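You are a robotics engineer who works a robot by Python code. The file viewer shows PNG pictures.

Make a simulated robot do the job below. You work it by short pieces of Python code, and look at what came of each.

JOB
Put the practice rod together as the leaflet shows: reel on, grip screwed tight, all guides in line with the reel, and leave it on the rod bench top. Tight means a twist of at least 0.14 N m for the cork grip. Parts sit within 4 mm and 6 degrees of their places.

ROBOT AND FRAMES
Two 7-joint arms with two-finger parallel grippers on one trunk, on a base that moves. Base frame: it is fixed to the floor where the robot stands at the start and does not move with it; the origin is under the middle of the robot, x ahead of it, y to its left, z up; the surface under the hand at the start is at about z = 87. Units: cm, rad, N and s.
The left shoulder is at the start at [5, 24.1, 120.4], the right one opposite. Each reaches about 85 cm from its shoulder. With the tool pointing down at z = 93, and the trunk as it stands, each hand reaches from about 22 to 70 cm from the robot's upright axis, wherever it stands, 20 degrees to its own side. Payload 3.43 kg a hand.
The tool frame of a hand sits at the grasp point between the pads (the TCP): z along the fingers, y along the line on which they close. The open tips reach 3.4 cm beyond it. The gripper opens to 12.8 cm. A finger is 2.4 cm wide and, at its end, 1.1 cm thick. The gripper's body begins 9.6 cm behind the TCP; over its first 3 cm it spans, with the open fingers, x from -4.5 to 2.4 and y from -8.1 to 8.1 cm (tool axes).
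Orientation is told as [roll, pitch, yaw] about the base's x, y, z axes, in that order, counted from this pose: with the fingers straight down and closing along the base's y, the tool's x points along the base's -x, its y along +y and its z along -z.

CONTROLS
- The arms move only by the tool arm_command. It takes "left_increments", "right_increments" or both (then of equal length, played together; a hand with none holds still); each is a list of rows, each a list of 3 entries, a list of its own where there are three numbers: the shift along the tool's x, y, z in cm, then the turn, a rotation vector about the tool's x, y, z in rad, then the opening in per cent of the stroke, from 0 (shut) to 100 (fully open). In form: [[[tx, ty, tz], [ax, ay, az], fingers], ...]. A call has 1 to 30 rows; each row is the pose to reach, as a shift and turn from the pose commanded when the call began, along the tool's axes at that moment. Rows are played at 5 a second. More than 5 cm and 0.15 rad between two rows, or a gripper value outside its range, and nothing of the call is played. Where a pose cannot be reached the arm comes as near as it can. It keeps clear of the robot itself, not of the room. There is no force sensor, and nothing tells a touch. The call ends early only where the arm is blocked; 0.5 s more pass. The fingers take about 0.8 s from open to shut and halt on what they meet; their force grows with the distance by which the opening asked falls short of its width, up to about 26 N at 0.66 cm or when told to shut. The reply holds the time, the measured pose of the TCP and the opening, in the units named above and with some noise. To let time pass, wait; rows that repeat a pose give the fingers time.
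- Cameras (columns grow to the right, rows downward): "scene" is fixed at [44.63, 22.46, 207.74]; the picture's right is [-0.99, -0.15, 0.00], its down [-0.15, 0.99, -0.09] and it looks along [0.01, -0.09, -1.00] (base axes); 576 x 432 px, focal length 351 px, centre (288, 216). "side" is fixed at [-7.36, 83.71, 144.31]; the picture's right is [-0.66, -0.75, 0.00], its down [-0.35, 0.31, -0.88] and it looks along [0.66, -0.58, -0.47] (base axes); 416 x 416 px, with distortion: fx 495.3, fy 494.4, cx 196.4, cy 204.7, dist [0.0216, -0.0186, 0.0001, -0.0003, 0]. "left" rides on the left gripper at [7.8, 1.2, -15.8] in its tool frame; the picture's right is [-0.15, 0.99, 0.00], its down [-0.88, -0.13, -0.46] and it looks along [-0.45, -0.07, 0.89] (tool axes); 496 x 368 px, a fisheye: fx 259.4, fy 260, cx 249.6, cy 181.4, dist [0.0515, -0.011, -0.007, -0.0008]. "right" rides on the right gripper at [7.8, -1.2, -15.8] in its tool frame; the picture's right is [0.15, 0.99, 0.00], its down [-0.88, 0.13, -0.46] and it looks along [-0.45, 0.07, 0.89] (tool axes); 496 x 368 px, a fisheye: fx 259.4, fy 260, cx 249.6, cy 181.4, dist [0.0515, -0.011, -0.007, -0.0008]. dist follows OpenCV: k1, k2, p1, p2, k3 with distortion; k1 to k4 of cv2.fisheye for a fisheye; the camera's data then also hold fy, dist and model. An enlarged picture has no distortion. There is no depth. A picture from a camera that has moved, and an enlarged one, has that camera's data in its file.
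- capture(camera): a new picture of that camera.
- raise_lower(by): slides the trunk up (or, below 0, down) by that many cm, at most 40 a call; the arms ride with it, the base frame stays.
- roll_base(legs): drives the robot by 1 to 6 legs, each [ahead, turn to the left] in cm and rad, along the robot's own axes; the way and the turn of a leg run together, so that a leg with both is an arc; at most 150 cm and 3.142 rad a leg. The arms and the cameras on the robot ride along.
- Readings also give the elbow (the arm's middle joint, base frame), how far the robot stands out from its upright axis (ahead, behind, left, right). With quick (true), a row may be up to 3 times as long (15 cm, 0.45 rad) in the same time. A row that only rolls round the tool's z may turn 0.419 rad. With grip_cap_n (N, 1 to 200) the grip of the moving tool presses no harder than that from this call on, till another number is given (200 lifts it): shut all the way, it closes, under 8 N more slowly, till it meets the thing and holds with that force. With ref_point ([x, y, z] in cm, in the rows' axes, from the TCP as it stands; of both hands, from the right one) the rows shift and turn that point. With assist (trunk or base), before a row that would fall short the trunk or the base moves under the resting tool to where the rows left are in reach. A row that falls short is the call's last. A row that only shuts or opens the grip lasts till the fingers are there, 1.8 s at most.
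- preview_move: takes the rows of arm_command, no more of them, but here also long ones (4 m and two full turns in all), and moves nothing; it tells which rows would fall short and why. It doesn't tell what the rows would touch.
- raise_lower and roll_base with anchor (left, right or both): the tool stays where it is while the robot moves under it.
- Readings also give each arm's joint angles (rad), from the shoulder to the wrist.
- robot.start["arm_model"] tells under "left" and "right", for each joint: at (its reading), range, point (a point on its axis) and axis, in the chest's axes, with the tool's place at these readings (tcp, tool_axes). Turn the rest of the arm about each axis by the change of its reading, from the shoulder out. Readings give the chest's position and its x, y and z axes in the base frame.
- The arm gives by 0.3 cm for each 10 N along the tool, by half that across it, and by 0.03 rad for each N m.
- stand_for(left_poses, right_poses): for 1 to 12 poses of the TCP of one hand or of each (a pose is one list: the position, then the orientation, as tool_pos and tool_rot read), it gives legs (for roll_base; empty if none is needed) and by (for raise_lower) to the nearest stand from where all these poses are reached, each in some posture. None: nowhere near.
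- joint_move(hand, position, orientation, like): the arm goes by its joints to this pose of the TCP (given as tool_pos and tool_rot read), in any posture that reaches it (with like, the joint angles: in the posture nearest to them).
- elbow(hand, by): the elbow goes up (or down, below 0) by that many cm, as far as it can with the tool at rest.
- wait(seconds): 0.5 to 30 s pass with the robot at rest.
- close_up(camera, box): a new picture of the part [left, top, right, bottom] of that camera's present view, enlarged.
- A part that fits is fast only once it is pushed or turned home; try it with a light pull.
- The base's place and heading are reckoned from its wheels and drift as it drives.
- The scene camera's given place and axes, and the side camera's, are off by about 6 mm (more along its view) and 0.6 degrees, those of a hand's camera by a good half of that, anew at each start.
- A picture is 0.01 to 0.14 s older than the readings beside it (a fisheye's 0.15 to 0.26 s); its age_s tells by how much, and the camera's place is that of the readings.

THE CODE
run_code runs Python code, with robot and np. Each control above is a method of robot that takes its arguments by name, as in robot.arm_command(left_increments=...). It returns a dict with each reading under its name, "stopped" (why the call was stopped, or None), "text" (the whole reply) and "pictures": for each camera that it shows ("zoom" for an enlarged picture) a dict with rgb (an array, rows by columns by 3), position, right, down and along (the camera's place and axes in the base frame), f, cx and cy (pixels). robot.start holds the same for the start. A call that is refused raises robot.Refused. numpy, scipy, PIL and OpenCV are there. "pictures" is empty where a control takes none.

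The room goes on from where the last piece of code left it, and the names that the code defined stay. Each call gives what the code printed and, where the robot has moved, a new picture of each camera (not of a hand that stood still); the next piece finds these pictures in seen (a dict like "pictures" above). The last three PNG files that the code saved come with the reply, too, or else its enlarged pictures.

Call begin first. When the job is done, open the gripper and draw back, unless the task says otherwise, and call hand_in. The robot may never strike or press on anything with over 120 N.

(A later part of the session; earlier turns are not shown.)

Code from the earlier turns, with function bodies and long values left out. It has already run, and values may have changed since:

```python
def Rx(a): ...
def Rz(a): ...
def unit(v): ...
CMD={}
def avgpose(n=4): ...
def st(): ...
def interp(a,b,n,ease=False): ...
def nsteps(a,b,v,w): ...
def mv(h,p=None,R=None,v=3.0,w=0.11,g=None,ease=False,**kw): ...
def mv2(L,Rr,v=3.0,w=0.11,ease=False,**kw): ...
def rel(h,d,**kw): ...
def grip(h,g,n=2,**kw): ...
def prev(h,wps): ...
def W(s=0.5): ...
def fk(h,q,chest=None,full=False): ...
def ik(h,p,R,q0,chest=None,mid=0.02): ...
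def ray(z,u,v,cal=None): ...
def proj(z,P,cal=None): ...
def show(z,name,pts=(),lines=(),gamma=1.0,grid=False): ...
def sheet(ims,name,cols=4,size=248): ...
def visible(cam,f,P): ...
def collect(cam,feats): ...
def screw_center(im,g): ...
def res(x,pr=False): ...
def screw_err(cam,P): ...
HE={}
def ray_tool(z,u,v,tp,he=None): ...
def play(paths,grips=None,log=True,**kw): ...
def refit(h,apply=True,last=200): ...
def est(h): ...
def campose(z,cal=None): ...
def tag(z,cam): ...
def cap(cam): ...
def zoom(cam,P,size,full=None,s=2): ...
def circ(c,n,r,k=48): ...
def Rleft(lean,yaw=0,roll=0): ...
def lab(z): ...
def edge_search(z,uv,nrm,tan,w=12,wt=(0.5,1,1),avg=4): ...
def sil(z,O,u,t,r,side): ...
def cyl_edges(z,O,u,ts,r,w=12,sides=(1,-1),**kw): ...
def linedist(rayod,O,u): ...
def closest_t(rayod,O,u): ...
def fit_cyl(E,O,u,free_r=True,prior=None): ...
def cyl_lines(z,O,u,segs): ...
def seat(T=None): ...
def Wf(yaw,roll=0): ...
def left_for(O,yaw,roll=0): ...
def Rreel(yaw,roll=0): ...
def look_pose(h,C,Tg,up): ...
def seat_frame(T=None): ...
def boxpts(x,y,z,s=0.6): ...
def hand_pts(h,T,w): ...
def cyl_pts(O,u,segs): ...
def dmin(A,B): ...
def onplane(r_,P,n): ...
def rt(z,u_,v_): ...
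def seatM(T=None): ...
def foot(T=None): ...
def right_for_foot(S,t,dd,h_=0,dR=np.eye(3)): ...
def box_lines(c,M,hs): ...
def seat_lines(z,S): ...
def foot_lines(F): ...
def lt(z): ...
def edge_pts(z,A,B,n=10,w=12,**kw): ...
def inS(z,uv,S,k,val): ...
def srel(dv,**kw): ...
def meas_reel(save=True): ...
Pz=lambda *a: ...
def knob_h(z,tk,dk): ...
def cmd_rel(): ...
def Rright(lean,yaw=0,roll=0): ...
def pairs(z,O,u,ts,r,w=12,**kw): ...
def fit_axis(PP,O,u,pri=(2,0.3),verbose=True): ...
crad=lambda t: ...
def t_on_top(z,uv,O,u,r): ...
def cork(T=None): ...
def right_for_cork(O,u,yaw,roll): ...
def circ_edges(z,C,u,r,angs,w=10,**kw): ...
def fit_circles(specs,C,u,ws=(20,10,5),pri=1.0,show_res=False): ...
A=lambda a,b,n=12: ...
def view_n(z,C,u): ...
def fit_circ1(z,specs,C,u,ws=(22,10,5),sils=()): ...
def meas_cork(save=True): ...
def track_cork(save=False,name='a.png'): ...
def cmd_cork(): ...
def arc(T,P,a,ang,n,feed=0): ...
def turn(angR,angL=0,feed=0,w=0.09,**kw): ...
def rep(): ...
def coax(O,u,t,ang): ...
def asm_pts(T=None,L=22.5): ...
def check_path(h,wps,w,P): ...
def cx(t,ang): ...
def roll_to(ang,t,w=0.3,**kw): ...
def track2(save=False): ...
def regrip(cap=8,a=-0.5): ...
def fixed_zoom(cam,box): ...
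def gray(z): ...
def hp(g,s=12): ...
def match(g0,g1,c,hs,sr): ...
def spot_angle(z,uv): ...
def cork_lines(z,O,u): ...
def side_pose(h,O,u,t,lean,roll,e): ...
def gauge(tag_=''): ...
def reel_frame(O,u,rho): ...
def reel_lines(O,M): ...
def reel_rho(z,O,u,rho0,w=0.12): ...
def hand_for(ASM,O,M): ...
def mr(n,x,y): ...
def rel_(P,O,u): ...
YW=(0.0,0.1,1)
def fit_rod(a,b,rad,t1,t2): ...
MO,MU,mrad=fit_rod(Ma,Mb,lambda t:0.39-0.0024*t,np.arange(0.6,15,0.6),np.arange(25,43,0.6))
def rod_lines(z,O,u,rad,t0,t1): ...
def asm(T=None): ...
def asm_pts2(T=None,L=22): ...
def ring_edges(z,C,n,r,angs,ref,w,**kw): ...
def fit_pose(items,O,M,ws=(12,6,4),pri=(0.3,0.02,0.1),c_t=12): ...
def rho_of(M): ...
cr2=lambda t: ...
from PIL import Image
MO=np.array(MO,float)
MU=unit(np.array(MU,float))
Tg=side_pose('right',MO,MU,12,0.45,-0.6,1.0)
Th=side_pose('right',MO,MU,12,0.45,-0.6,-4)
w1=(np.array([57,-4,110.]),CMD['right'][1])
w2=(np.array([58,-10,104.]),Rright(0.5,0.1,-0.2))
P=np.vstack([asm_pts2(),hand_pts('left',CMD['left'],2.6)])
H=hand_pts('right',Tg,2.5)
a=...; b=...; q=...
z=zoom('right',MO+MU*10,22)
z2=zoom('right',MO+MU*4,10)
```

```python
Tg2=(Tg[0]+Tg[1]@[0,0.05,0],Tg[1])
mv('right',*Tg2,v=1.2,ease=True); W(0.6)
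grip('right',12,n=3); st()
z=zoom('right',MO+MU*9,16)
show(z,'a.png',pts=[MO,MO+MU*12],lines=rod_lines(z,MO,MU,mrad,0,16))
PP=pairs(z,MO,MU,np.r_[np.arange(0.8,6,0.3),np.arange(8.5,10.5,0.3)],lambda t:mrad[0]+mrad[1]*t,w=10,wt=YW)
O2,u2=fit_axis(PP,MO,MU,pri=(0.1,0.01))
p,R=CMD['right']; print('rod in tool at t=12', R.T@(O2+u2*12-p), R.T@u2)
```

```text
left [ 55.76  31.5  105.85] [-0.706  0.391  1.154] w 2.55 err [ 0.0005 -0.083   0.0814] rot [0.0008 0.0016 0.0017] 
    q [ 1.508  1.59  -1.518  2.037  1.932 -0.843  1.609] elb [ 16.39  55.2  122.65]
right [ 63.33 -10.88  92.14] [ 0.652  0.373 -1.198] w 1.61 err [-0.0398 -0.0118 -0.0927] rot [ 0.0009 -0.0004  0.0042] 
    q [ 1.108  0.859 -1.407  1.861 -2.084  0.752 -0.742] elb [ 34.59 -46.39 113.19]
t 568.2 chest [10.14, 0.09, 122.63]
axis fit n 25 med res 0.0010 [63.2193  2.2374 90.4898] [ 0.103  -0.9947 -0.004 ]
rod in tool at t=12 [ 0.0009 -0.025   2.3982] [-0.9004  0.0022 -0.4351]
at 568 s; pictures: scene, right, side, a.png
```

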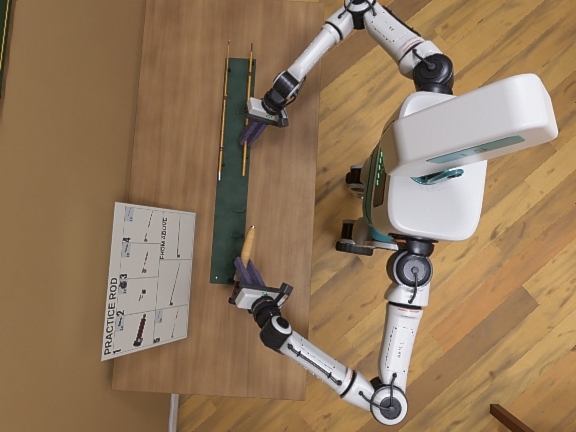

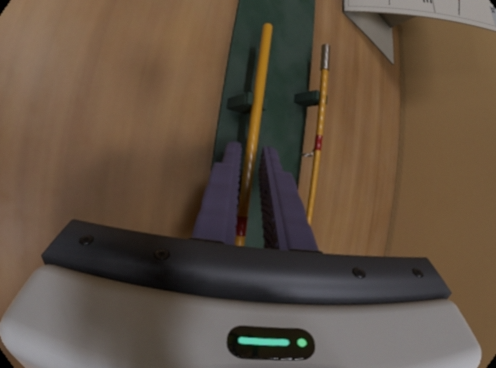

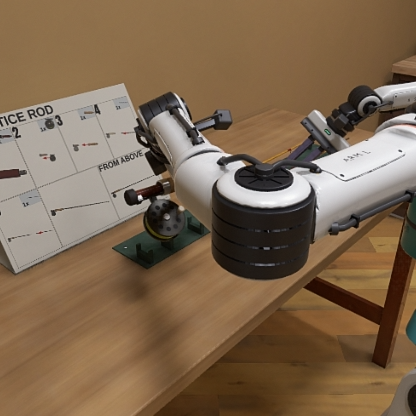

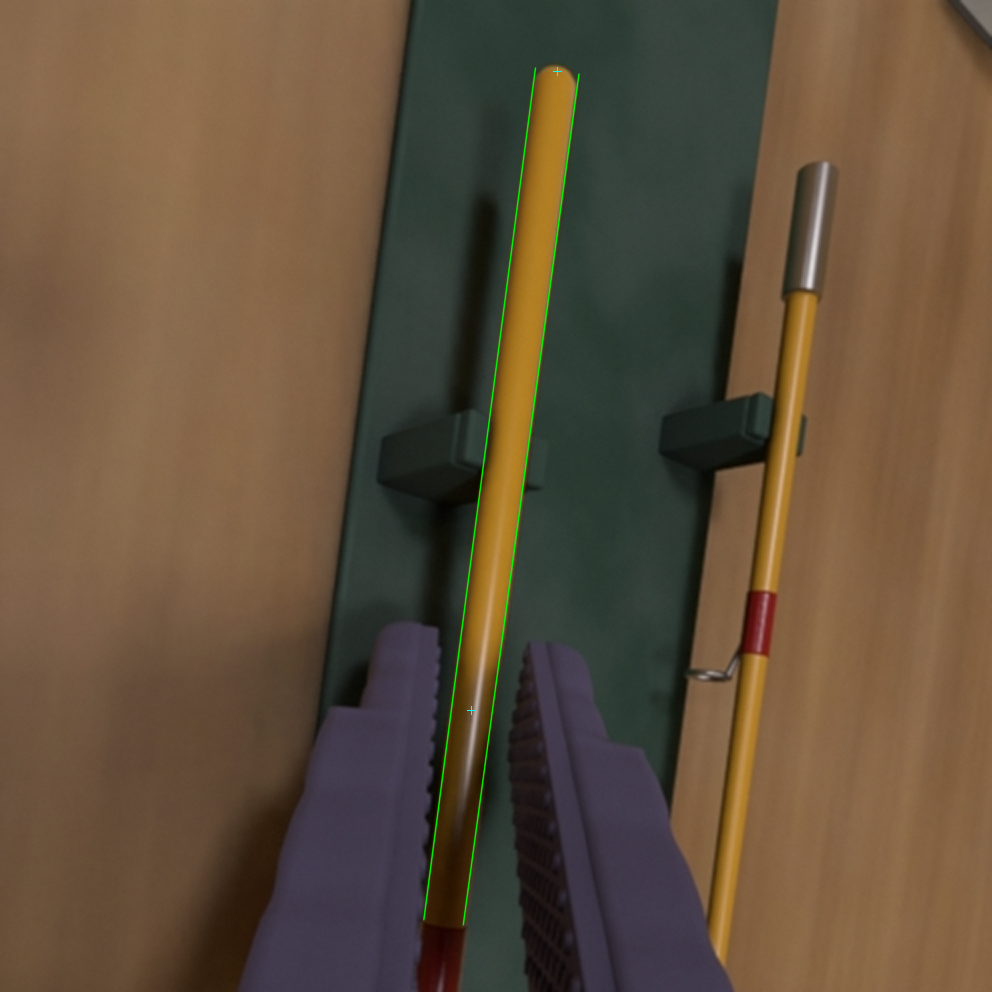

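```python
Tg3=side_pose('right',MO,MU,12,0.45,-0.6,1.25); Tg3=(Tg3[0]+Tg3[1]@[0,0.06,0],Tg3[1])
mv('right',*Tg3,v=0.3); W(0.5)
grip('right',0,n=6,grip_cap_n=4,log=False); st()
grip('right',0,n=4,grip_cap_n=200,log=False); st()
p,R=CMD['right']
MID_R=(R.T@(MO-p),R.T@reel_frame(MO,MU,-0.21))
z=zoom('right',MO+MU*8,16)
show(z,'a.png',pts=[MO,MO+MU*12],lines=rod_lines(z,MO,MU,mrad,0,16))
```

```text
left [ 55.76  31.5  105.85] [-0.706  0.391  1.154] w 2.55 err [ 0.0005 -0.083   0.0814] rot [0.0008 0.0016 0.0017] 
    q [ 1.508  1.59  -1.518  2.037  1.932 -0.843  1.609] elb [ 16.39  55.2  122.65]
right [ 63.54 -10.74  92.09] [ 0.652  0.373 -1.198] w 0.74 err [0.0466 0.0053 0.0368] rot [ 0.0009 -0.0004  0.0042] 
    q [ 1.107  0.848 -1.407  1.852 -2.089  0.752 -0.742] elb [ 34.8  -45.73 113.39]
t 571.9 chest [10.14, 0.09, 122.63]
left [ 55.76  31.5  105.85] [-0.706  0.391  1.154] w 2.55 err [ 0.0005 -0.083   0.0814] rot [0.0008 0.0016 0.0017] 
    q [ 1.508  1.59  -1.518  2.037  1.932 -0.843  1.609] elb [ 16.39  55.2  122.65]
right [ 63.54 -10.74  92.09] [ 0.652  0.373 -1.198] w 0.74 err [0.0466 0.0053 0.0368] rot [ 0.0009 -0.0004  0.0042] 
    q [ 1.107  0.848 -1.407  1.852 -2.087  0.752 -0.742] elb [ 34.8  -45.73 113.39]
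t 572.8 chest [10.14, 0.09, 122.63]
at 573 s; pictures: scene, right, side, a.png
```

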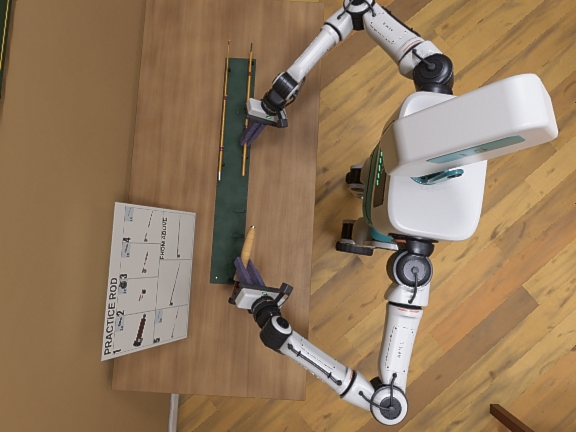

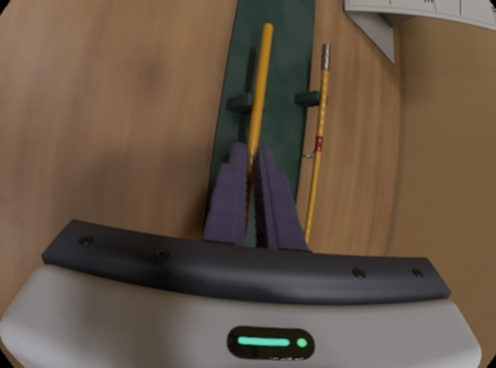

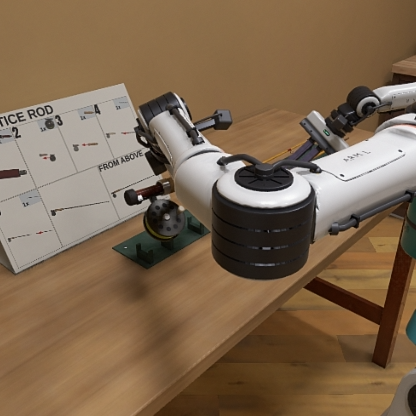

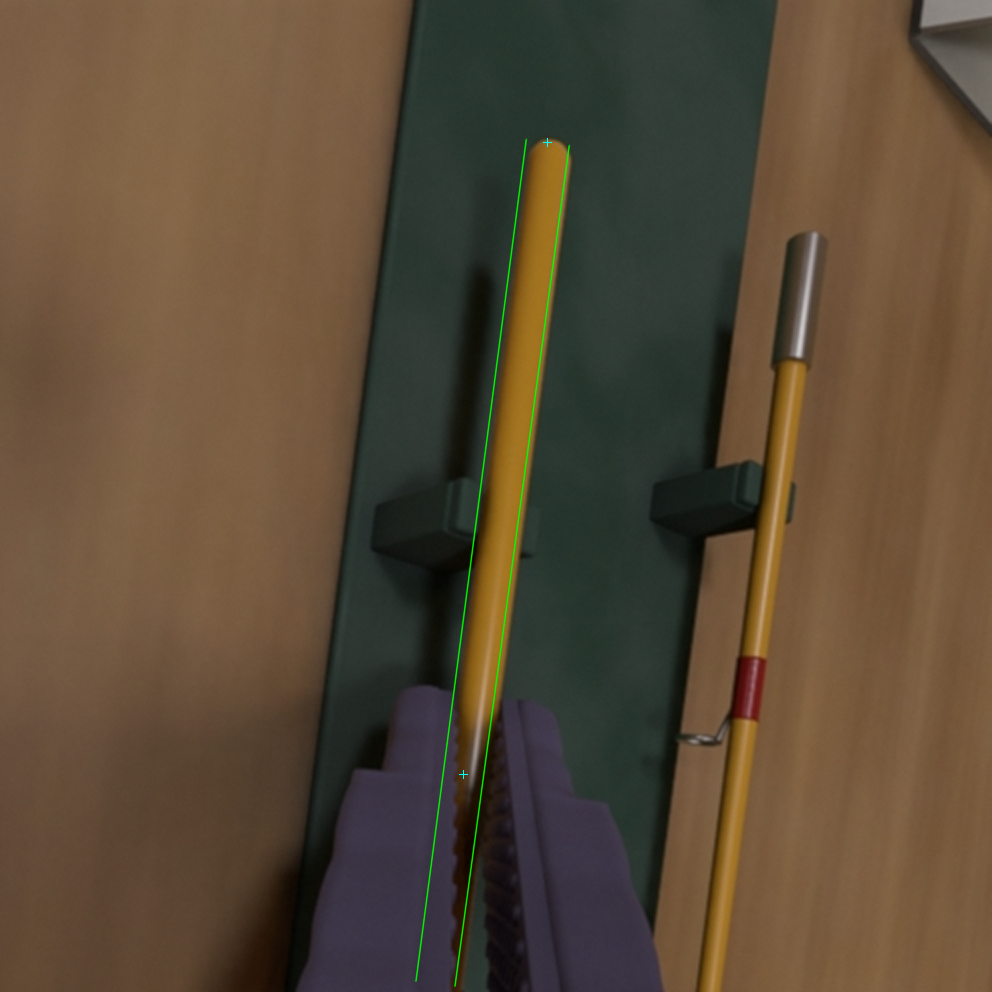

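```python
def midp(T=None):
    p,R=T or CMD['right']; return p+R@MID_R[0],R@MID_R[1]
rel('right',[0,0,1.5],v=0.3); rel('right',[0,0,6],v=1.0,ease=True); W(0.6); st()
O,M=midp(); u=M[:,0]
z=zoom('right',O+u*8,16)
show(z,'a.png',pts=[O,O+u*12],lines=rod_lines(z,O,u,mrad,0,16))
z3=fixed_zoom('scene',[180,20,340,200]); show(z3,'b.png')
```

```text
left [ 55.76  31.5  105.85] [-0.706  0.391  1.154] w 2.55 err [ 0.0005 -0.083   0.0814] rot [0.0008 0.0016 0.0017] 
    q [ 1.508  1.59  -1.518  2.037  1.932 -0.843  1.609] elb [ 16.39  55.2  122.65]
right [ 63.59 -10.79  99.44] [ 0.651  0.372 -1.199] w 0.74 err [ 0.0966 -0.0447 -0.1132] rot [-0.0004  0.0001  0.0036] 
    q [ 1.23   0.874 -1.332  1.923 -1.953  0.901 -0.744] elb [ 35.24 -46.7  115.9 ]
t 576.9 chest [10.14, 0.09, 122.63]
at 577 s; pictures: scene, right, side, a.png, b.png
```

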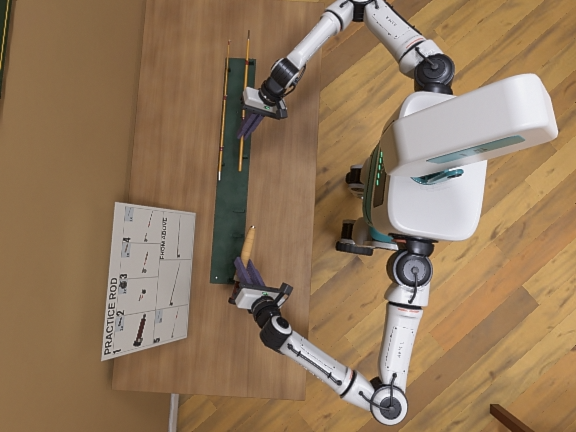

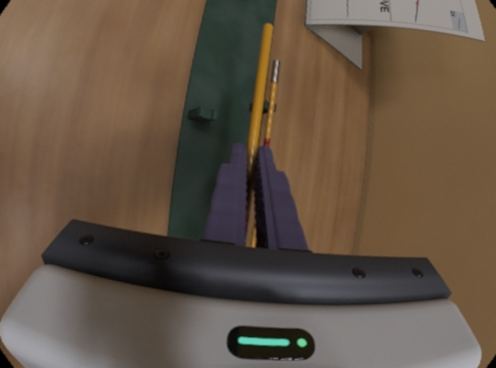

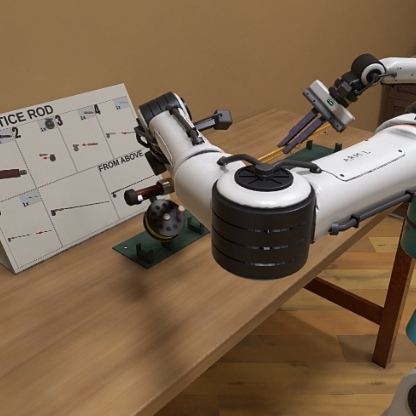

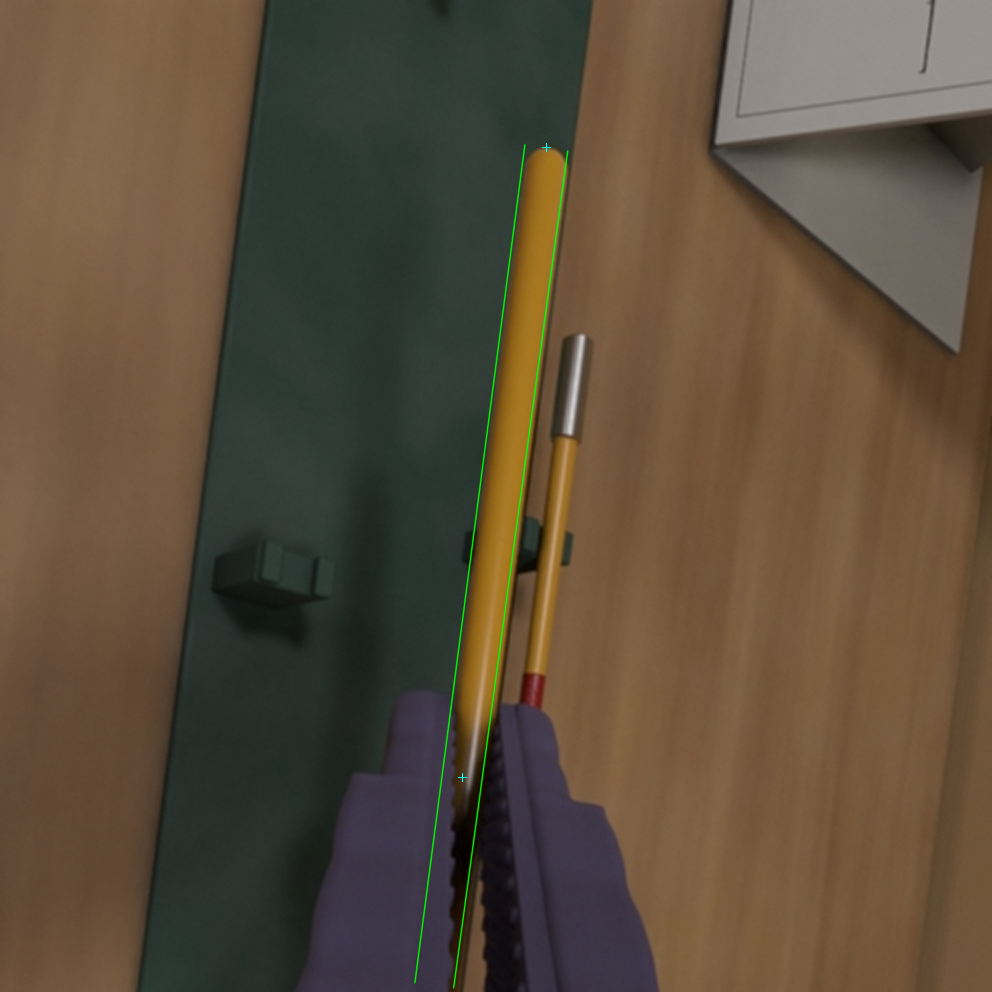

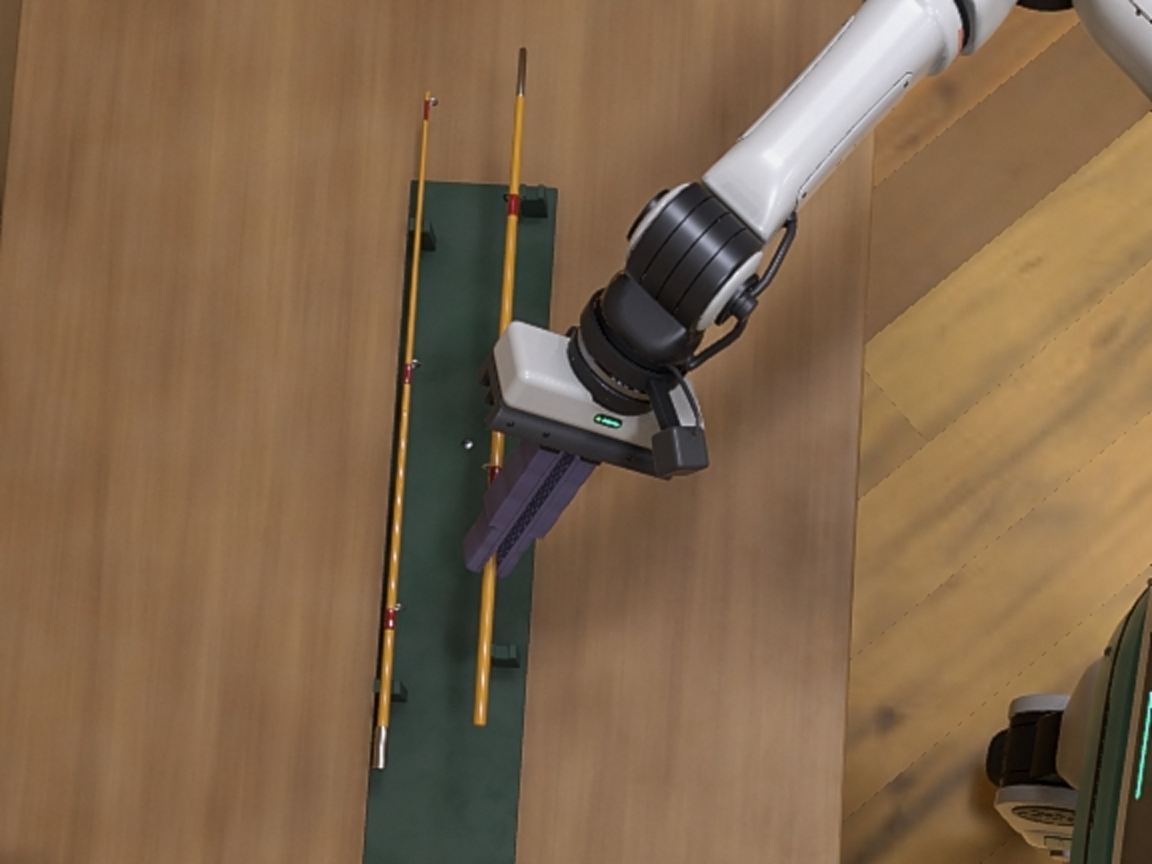

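```python
qL=np.array([1.508,1.59,-1.518,2.037,1.932,-0.843,1.609]); qR=np.array([1.23,0.874,-1.332,1.923,-1.953,0.901,-0.744])
def camT(h,T): return T[0]+T[1]@HE[h][0],T[1]@HE[h][1]
def track(h,wps,q,a=None,n=6):
    a=a or CMD[h]; mm=9; ee=0
    for b in wps:
        for T_ in interp(a,b,n):
            q,e,m=ik(h,T_[0],T_[1],q); mm=min(mm,m); ee=max(ee,e)
        a=b
    return q,round(ee,3),round(mm,2)
def mid_pts(T=None):
    O,M=midp(T); return cyl_pts(O,M[:,0],[(0,47.1,0.5)])
res=[]
for al in (0.3,0.5,0.7):
  for yawL in (0,-0.3):
    TL=(CMD['left'][0]+[0,0,4],Rz(yawL)@Rx(-al)@CMD['left'][1])
    ql,el,ml=track('left',[TL],qL)
    C,Rc=camT('left',TL)
    PL=np.vstack([asm_pts2(TL),hand_pts('left',TL,2.6)])
    for yaw in (0.1,0.35,0.6):
      for pit in (0.1,0.3):
        u=np.array([np.sin(yaw)*np.cos(pit),-np.cos(yaw)*np.cos(pit),-np.sin(pit)])
        M=reel_frame(0,u,0.6); O=C+u*14-M[:,1]*6
        TR=hand_for(MID_R,O,M); qr,er,mr=track('right',[TR],qR)
        G=O+u*18.1+M[:,1]*1.16; X=Rc.T@(G-C)
        PR=np.vstack([mid_pts(TR),hand_pts('right',TR,1)])
        print(al,yawL,yaw,pit,'L',el,ml,'R',er,mr,'view',np.round(np.degrees(np.arctan2(X[:2],X[2]))),'clr',round(dmin(PL,PR),1),'zmin',round(PR[:,2].min(),1),round(PL[:,2].min(),1),np.round(TR[0]))
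```

```text
0.3 0 0.1 0.1 L 0.0 0.45 R 0.0 0.55 view [-21. -65.] clr 11.7 zmin 119.8 99.2 [ 51.  11. 126.]
0.3 0 0.1 0.3 L 0.0 0.45 R 0.0 0.6 view [ -3. -57.] clr 8.6 zmin 107.6 99.2 [ 51.  10. 120.]
0.3 0 0.35 0.1 L 0.0 0.45 R 0.514 0.02 view [-32. -55.] clr 10.5 zmin 119.8 99.2 [ 58.  13. 126.]
0.3 0 0.35 0.3 L 0.0 0.45 R 0.001 0.33 view [-16. -47.] clr 6.2 zmin 107.6 99.2 [ 58.  13. 120.]
0.3 0 0.6 0.1 L 0.0 0.45 R 8.152 0.0 view [-38. -44.] clr 10.3 zmin 119.8 99.2 [ 63.  17. 126.]
0.3 0 0.6 0.3 L 0.0 0.45 R 6.652 0.03 view [-25. -36.] clr 6.5 zmin 107.6 99.2 [ 63.  17. 120.]
0.3 -0.3 0.1 0.1 L 0.0 0.54 R 0.0 0.4 view [-33. -53.] clr 10.4 zmin 119.8 99.1 [ 53.  14. 126.]
0.3 -0.3 0.1 0.3 L 0.0 0.54 R 0.0 0.58 view [-18. -45.] clr 6.0 zmin 107.6 99.1 [ 53.  13. 120.]
0.3 -0.3 0.35 0.1 L 0.0 0.54 R 3.105 0.0 view [-39. -41.] clr 9.8 zmin 119.8 99.1 [ 60.  16. 126.]
0.3 -0.3 0.35 0.3 L 0.0 0.54 R 0.74 0.03 view [-26. -33.] clr 6.9 zmin 107.6 99.1 [ 60.  16. 120.]
0.3 -0.3 0.6 0.1 L 0.0 0.54 R 10.787 0.0 view [-43. -27.] clr 7.0 zmin 119.8 99.1 [ 65.  20. 126.]
0.3 -0.3 0.6 0.3 L 0.0 0.54 R 9.279 0.0 view [-31. -20.] clr 6.4 zmin 107.6 99.1 [ 66.  20. 120.]
0.5 0 0.1 0.1 L 0.001 0.13 R 0.0 0.49 view [ -3. -57.] clr 8.7 zmin 118.4 98.2 [ 51.  13. 124.]
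0.5 0 0.1 0.3 L 0.001 0.13 R 0.0 0.6 view [  9. -49.] clr 5.6 zmin 106.2 98.2 [ 51.  12. 119.]
0.5 0 0.35 0.1 L 0.001 0.13 R 0.926 0.0 view [-18. -47.] clr 6.7 zmin 118.4 98.2 [ 58.  15. 124.]
0.5 0 0.35 0.3 L 0.001 0.13 R 0.001 0.26 view [ -6. -39.] clr 2.6 zmin 106.2 98.2 [ 58.  15. 119.]
0.5 0 0.6 0.1 L 0.001 0.13 R 8.643 0.0 view [-28. -37.] clr 7.4 zmin 118.4 98.2 [ 63.  19. 124.]
0.5 0 0.6 0.3 L 0.001 0.13 R 7.189 0.0 view [-16. -29.] clr 3.6 zmin 106.2 98.2 [ 63.  19. 119.]
0.5 -0.3 0.1 0.1 L 0.0 0.52 R 0.001 0.33 view [-20. -45.] clr 6.7 zmin 118.4 98.2 [ 54.  16. 124.]
0.5 -0.3 0.1 0.3 L 0.0 0.52 R 0.0 0.52 view [ -8. -37.] clr 2.4 zmin 106.2 98.2 [ 54.  15. 119.]
0.5 -0.3 0.35 0.1 L 0.0 0.52 R 3.965 0.0 view [-29. -35.] clr 7.9 zmin 118.4 98.2 [ 60.  18. 124.]
0.5 -0.3 0.35 0.3 L 0.0 0.52 R 1.677 0.0 view [-18. -27.] clr 4.4 zmin 106.2 98.2 [ 61.  18. 119.]
0.5 -0.3 0.6 0.1 L 0.0 0.52 R 11.71 0.0 view [-36. -22.] clr 7.0 zmin 118.4 98.2 [ 66.  22. 124.]
0.5 -0.3 0.6 0.3 L 0.0 0.52 R 10.268 0.0 view [-26. -15.] clr 6.4 zmin 106.2 98.2 [ 66.  22. 119.]
0.7 0 0.1 0.1 L 0.558 0.0 R 0.0 0.44 view [  9. -49.] clr 5.6 zmin 116.5 97.6 [ 51.  15. 122.]
0.7 0 0.1 0.3 L 0.558 0.0 R 0.0 0.6 view [ 16. -39.] clr 3.9 zmin 104.4 97.6 [ 51.  14. 117.]
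0.7 0 0.35 0.1 L 0.558 0.0 R 1.23 0.0 view [ -7. -40.] clr 3.0 zmin 116.5 97.6 [ 58.  17. 122.]
0.7 0 0.35 0.3 L 0.558 0.0 R 0.002 0.19 view [  2. -31.] clr 0.1 zmin 104.4 97.6 [ 58.  17. 117.]
0.7 0 0.6 0.1 L 0.558 0.0 R 9.013 0.0 view [-19. -30.] clr 4.3 zmin 116.5 97.6 [ 63.  21. 122.]
0.7 0 0.6 0.3 L 0.558 0.0 R 7.635 0.0 view [-10. -21.] clr 2.3 zmin 104.4 97.6 [ 63.  21. 117.]
0.7 -0.3 0.1 0.1 L 0.0 0.45 R 0.001 0.27 view [-10. -38.] clr 3.0 zmin 116.5 97.6 [ 55.  17. 122.]
0.7 -0.3 0.1 0.3 L 0.0 0.45 R 0.0 0.46 view [ -0. -29.] clr 0.1 zmin 104.4 97.6 [ 55.  17. 117.]
0.7 -0.3 0.35 0.1 L 0.0 0.45 R 4.63 0.0 view [-21. -28.] clr 5.1 zmin 116.5 97.6 [ 61.  20. 122.]
0.7 -0.3 0.35 0.3 L 0.0 0.45 R 2.449 0.0 view [-12. -19.] clr 3.3 zmin 104.4 97.6 [ 61.  20. 117.]
0.7 -0.3 0.6 0.1 L 0.0 0.45 R 12.429 0.0 view [-30. -18.] clr 6.9 zmin 116.5 97.6 [ 67.  24. 122.]
0.7 -0.3 0.6 0.3 L 0.0 0.45 R 11.094 0.0 view [-21.  -9.] clr 5.4 zmin 104.4 97.6 [ 67.  24. 117.]
at 577 s; pictures: none, as the robot has not moved
```

```python
O,M=midp(); u=M[:,0]
off=-np.array([-0.3,1.1,-0.2])
ims=[]
for t in (18.1,37.1):
    z=zoom('scene',O+u*t+off,3); print(z['rgb'].shape,z['f'])
    ims.append(z); show(z,'g%d.png'%t,gamma=0.8)
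```

```text
(432, 576, 3) 5621.5
(432, 576, 3) 5621.5
at 577 s; pictures: g18.png, g37.png
```

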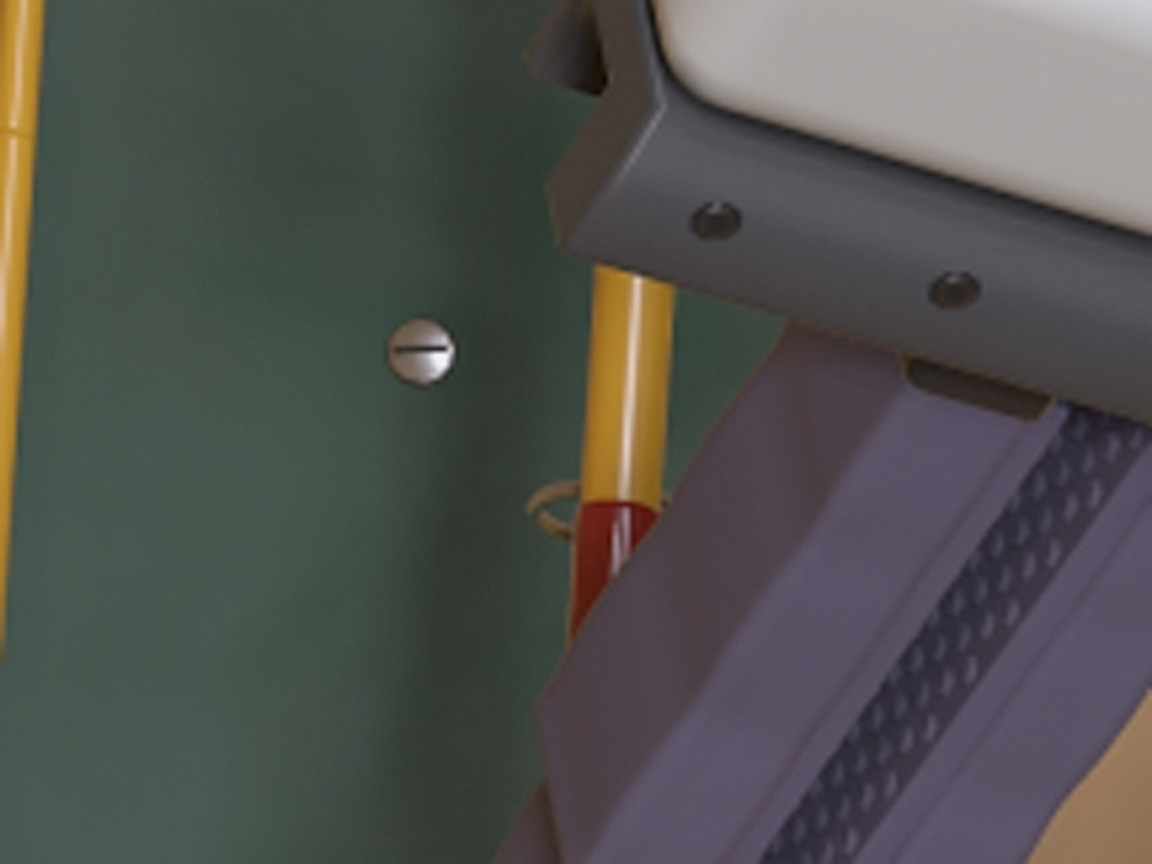

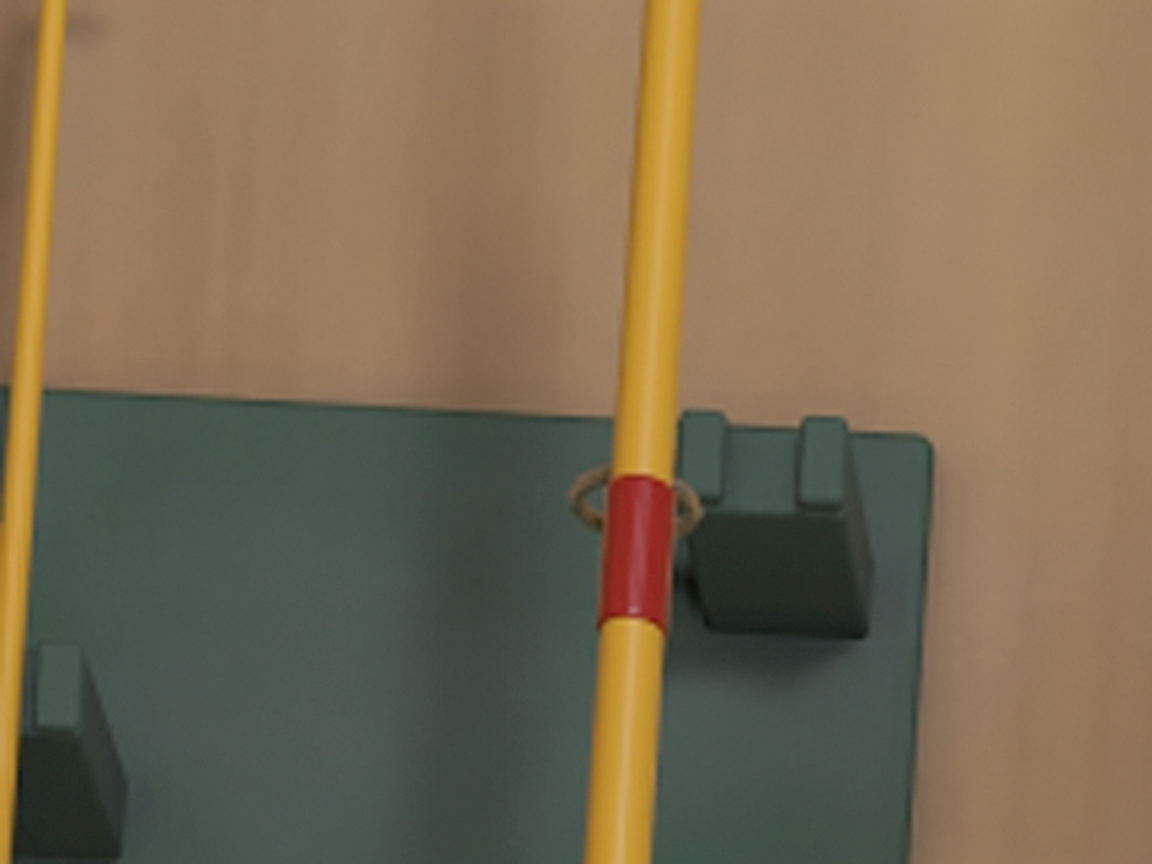

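```python
from scipy.ndimage import map_coordinates, gaussian_filter
def local_axis(z,O,u,ts,r,w=60):
    "shift the axis sideways in this picture so that it meets the yellow rod"
    im=z['img'].astype(float); Y=(im[...,0]+im[...,1])/2-im[...,2]*1.25
    n=view_n(z,O+u*np.mean(ts),u); ss=np.linspace(-1.6,1.6,321); cs=[]
    for t in ts:
        uv=proj(z,O+u*t+np.outer(ss,n)); pr=map_coordinates(gaussian_filter(Y,1.0) if False else Y,[uv[:,1],uv[:,0]],order=1,mode='nearest')
        pr=gaussian_filter(pr,2); g=np.gradient(pr); rr=r(t); best=None
        sc=np.array([np.interp(ss-rr*k,ss,g)-np.interp(ss+rr*k,ss,g) for k in np.linspace(0.85,1.1,11)])
        i=np.unravel_index(np.argmax(sc),sc.shape); cs.append(ss[i[1]])
    cs=np.array(cs); ts=np.array(ts); k=np.polyfit(ts,cs,1)
    for _ in range(3):
        e=abs(np.polyval(k,ts)-cs); ok=e<=max(0.015,2.5*np.median(e)); k=np.polyfit(ts[ok],cs[ok],1)
    return O+n*k[1],unit(u+n*k[0]),np.std((np.polyval(k,ts)-cs)[ok])
def ring_score(z,G,O,u,t,D,r,rho,rodr,dw=0.13):
    M=reel_frame(0,u,rho); C=O+u*t+M[:,1]*D; a=np.linspace(0,2*np.pi,90,endpoint=False)
    dirs=np.outer(np.cos(a),M[:,1])+np.outer(np.sin(a),M[:,2]); P=C+r*dirs
    n=view_n(z,C,u); vis=abs((P-O)@n)>rodr+0.12
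    uv=proj(z,P); tn=np.roll(uv,-1,0)-np.roll(uv,1,0); tn/=np.linalg.norm(tn,axis=1)[:,None]; nr=np.c_[-tn[:,1],tn[:,0]]
    k=z['f']*z['s']/np.linalg.norm(C-campose(z)[0])*dw
    S=lambda q:map_coordinates(G,[q[:,1],q[:,0]],order=1,mode='nearest')
    v=S(uv)-(S(uv+nr*k)+S(uv-nr*k))/2
    return (v*vis).sum()/len(a),P
from scipy.optimize import minimize
def fit_ring(z,O,u,t,D,r,rho,rodr,free_r=True,sg=1,G=None,dts=np.arange(-1.2,1.21,0.1)):
    G=gaussian_filter(z['img'][...,0].astype(float),1.5)*sg if G is None else G
    best=max(((ring_score(z,G,O,u,t+dt,D,r,rho+dr,rodr)[0],dt,dr) for dt in dts for dr in np.arange(-0.3,0.31,0.05)))
    f=lambda x:-ring_score(z,G,O,u,t+x[0],D,r+(x[2] if free_r else 0),rho+x[1],rodr)[0]
    x0=np.array([best[1],best[2],0]); s=minimize(f,x0,method='Nelder-Mead',options=dict(initial_simplex=np.vstack([x0,x0+np.eye(3)*0.04]),xatol=1e-3))
    x=s.x; rr=r+(x[2] if free_r else 0)
    return t+x[0],rho+x[1],rr,-s.fun,ring_score(z,G,O,u,t+x[0],D,rr,rho+x[1],rodr)[1]
def crop(im,uv,h=150):
    u0,v0=int(uv[0]),int(uv[1]); im=np.pad(im,((h,h),(h,h),(0,0))); return im[max(v0,0):max(v0,0)+2*h,max(u0,0):max(u0,0)+2*h]
T0=CMD['right']; O0,M0=midp(); outs=[]
for dr in (0,0.15,-0.15):
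    Mn=reel_frame(O0,M0[:,0],rho_of(M0)+dr); On=O0+[1.5,5,0]
    mv('right',*hand_for(MID_R,On,Mn),v=1.5,w=0.06,ease=True); W(0.7)
    O,M=midp(); u=M[:,0]
    z=zoom('scene',O+u*37.1+off,3)
    O2,u2,sd=local_axis(z,O+off,u,np.r_[np.arange(32,34.3,0.2),np.arange(38.5,41,0.2)],lambda t:mrad[0]+mrad[1]*t)
    t_,rho_,r_,sc,P=fit_ring(z,O2,u2,37.1,1.16,0.65,rho_of(M),0.36)
    print('model rho %.3f meas %.3f diff %.3f t %.2f r %.3f score %.1f sd %.3f'%(rho_of(M),rho_,rho_-rho_of(M),t_,r_,sc,sd))
    im=show(z,None,pts=[],lines=[P]+rod_lines(z,O2,u2,mrad,32,41),gamma=0.8); outs.append(crop(im,proj(z,P.mean(0)),170))
Image.fromarray(np.hstack(outs)).save('a.png')
```

```text
model rho -0.210 meas -0.194 diff 0.016 t 37.25 r 0.625 score 11.5 sd 0.005
model rho -0.060 meas -0.054 diff 0.006 t 37.25 r 0.634 score 12.0 sd 0.005
model rho -0.360 meas -0.378 diff -0.018 t 37.15 r 0.587 score 10.2 sd 0.004
at 584 s; pictures: scene, right, side, a.png
```

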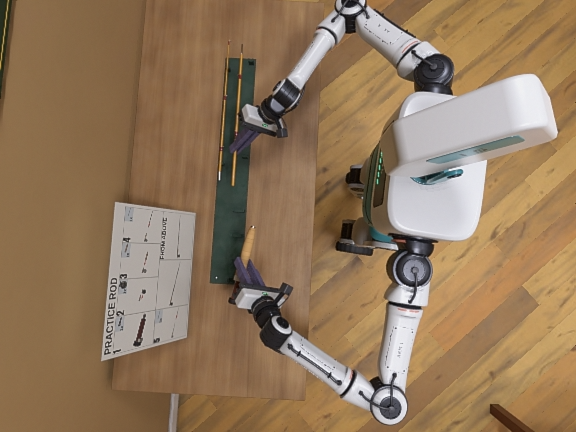

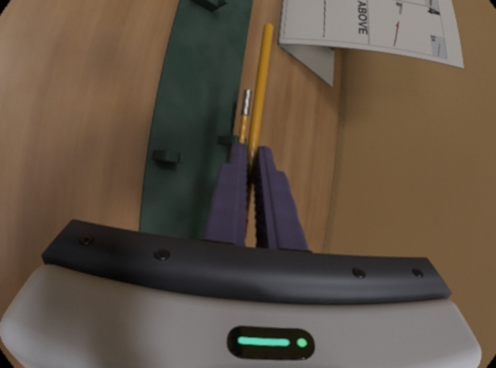

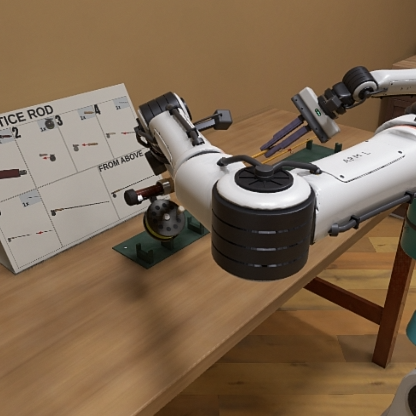

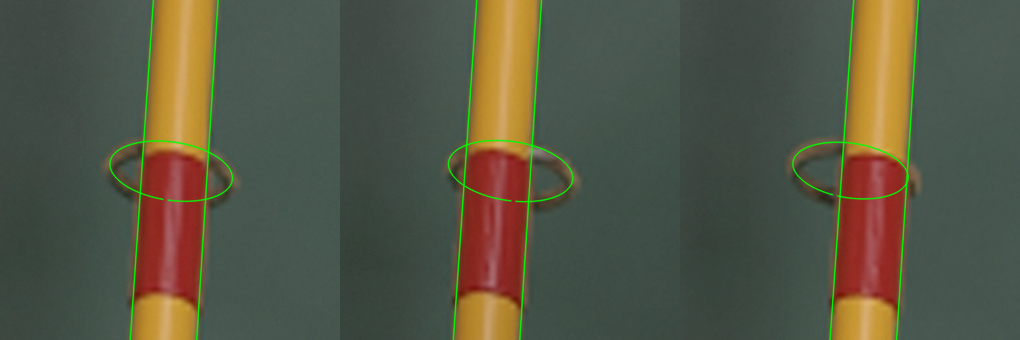

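```python
O,M=midp(); p,R=CMD['right']
MID_R=(MID_R[0],R.T@reel_frame(O,M[:,0],rho_of(M)+0.013))
Oa,Ma=asm(CMD['left']); ua=Ma[:,0]; print(Oa,ua,rho_of(Ma))
RHO=0.905
def mid_goal(gap,O=None,u=None,rho=None):
    O=Oa if O is None else O; u=ua if u is None else u
    return hand_for(MID_R,O+u*(21.8+gap),reel_frame(0,u,RHO if rho is None else rho))
wa=hand_for(MID_R,np.array([61,7,104.]),reel_frame(0,unit([0.03,-1,0]),-0.1))
wb=mid_goal(9); wc=mid_goal(3)
print(track('right',[wa,wb,wc,mid_goal(-5)],qR))
PL=np.vstack([asm_pts2(CMD['left']),hand_pts('left',CMD['left'],2.6)])
a=CMD['right']
for b in [wa,wb,wc]:
    print(round(min(dmin(PL,np.vstack([mid_pts(T_),hand_pts('right',T_,1)])) for T_ in interp(a,b,8)),1), round(min(mid_pts(T_)[:,2].min() for T_ in interp(a,b,8)),1)); a=b
prev('right',[wa,wb,wc,mid_goal(-5)])
```

```text
[ 58.  41. 104.] [-0.0998 -0.995   0.    ] 0.9000000000000006
(array([ 1.6151,  0.0365, -1.5853,  0.9904, -0.8849,  1.4169, -0.4464]), np.float64(0.0), np.float64(0.44))
12.6 98.0
8.8 102.7
2.8 103.5
every row is in reach
at 584 s; pictures: scene, side
```

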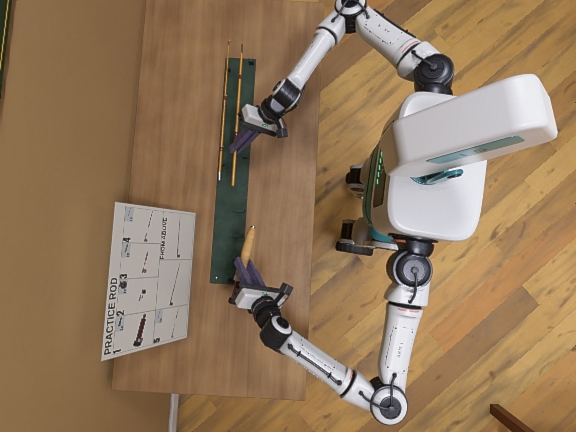

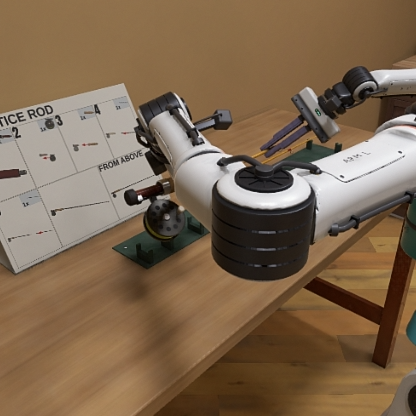

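```python
mv('right',*wa,v=2.0,w=0.07,ease=True)
mv('right',*wb,v=2.0,w=0.09,ease=True)
mv('right',*mid_goal(1.5),v=1.5,ease=True); W(0.8); st()
O,M=midp(); u=M[:,0]; Cm=Oa+ua*21.8
zr=zoom('right',Cm+ua*0.5,8); zl=zoom('left',Cm+ua*0.5,8)
for z,n in ((zr,'a.png'),(zl,'b.png')):
    show(z,n,pts=[O,Cm],lines=rod_lines(z,O,u,mrad,0,6)+[circ(Cm,ua,0.68),circ(Cm,ua,0.415)],gamma=0.8)
```

```text
left [ 55.76  31.5  105.85] [-0.706  0.391  1.154] w 2.55 err [ 0.0005 -0.083   0.0814] rot [0.0008 0.0016 0.0017] 
    q [ 1.506  1.59  -1.518  2.037  1.932 -0.841  1.607] elb [ 16.57  54.98 122.78]
right [ 55.3    4.84 105.85] [-0.545  0.394 -1.901] w 0.74 err [-0.0617 -0.0076  0.1818] rot [ 0.0019 -0.003  -0.0028] 
    q [ 1.424  0.218 -1.26   1.206 -1.175  1.578 -0.346] elb [ 45.33 -29.1  119.01]
t 592.3 chest [10.08, 0.1, 122.71]
at 592 s; pictures: scene, right, side, a.png, b.png
```

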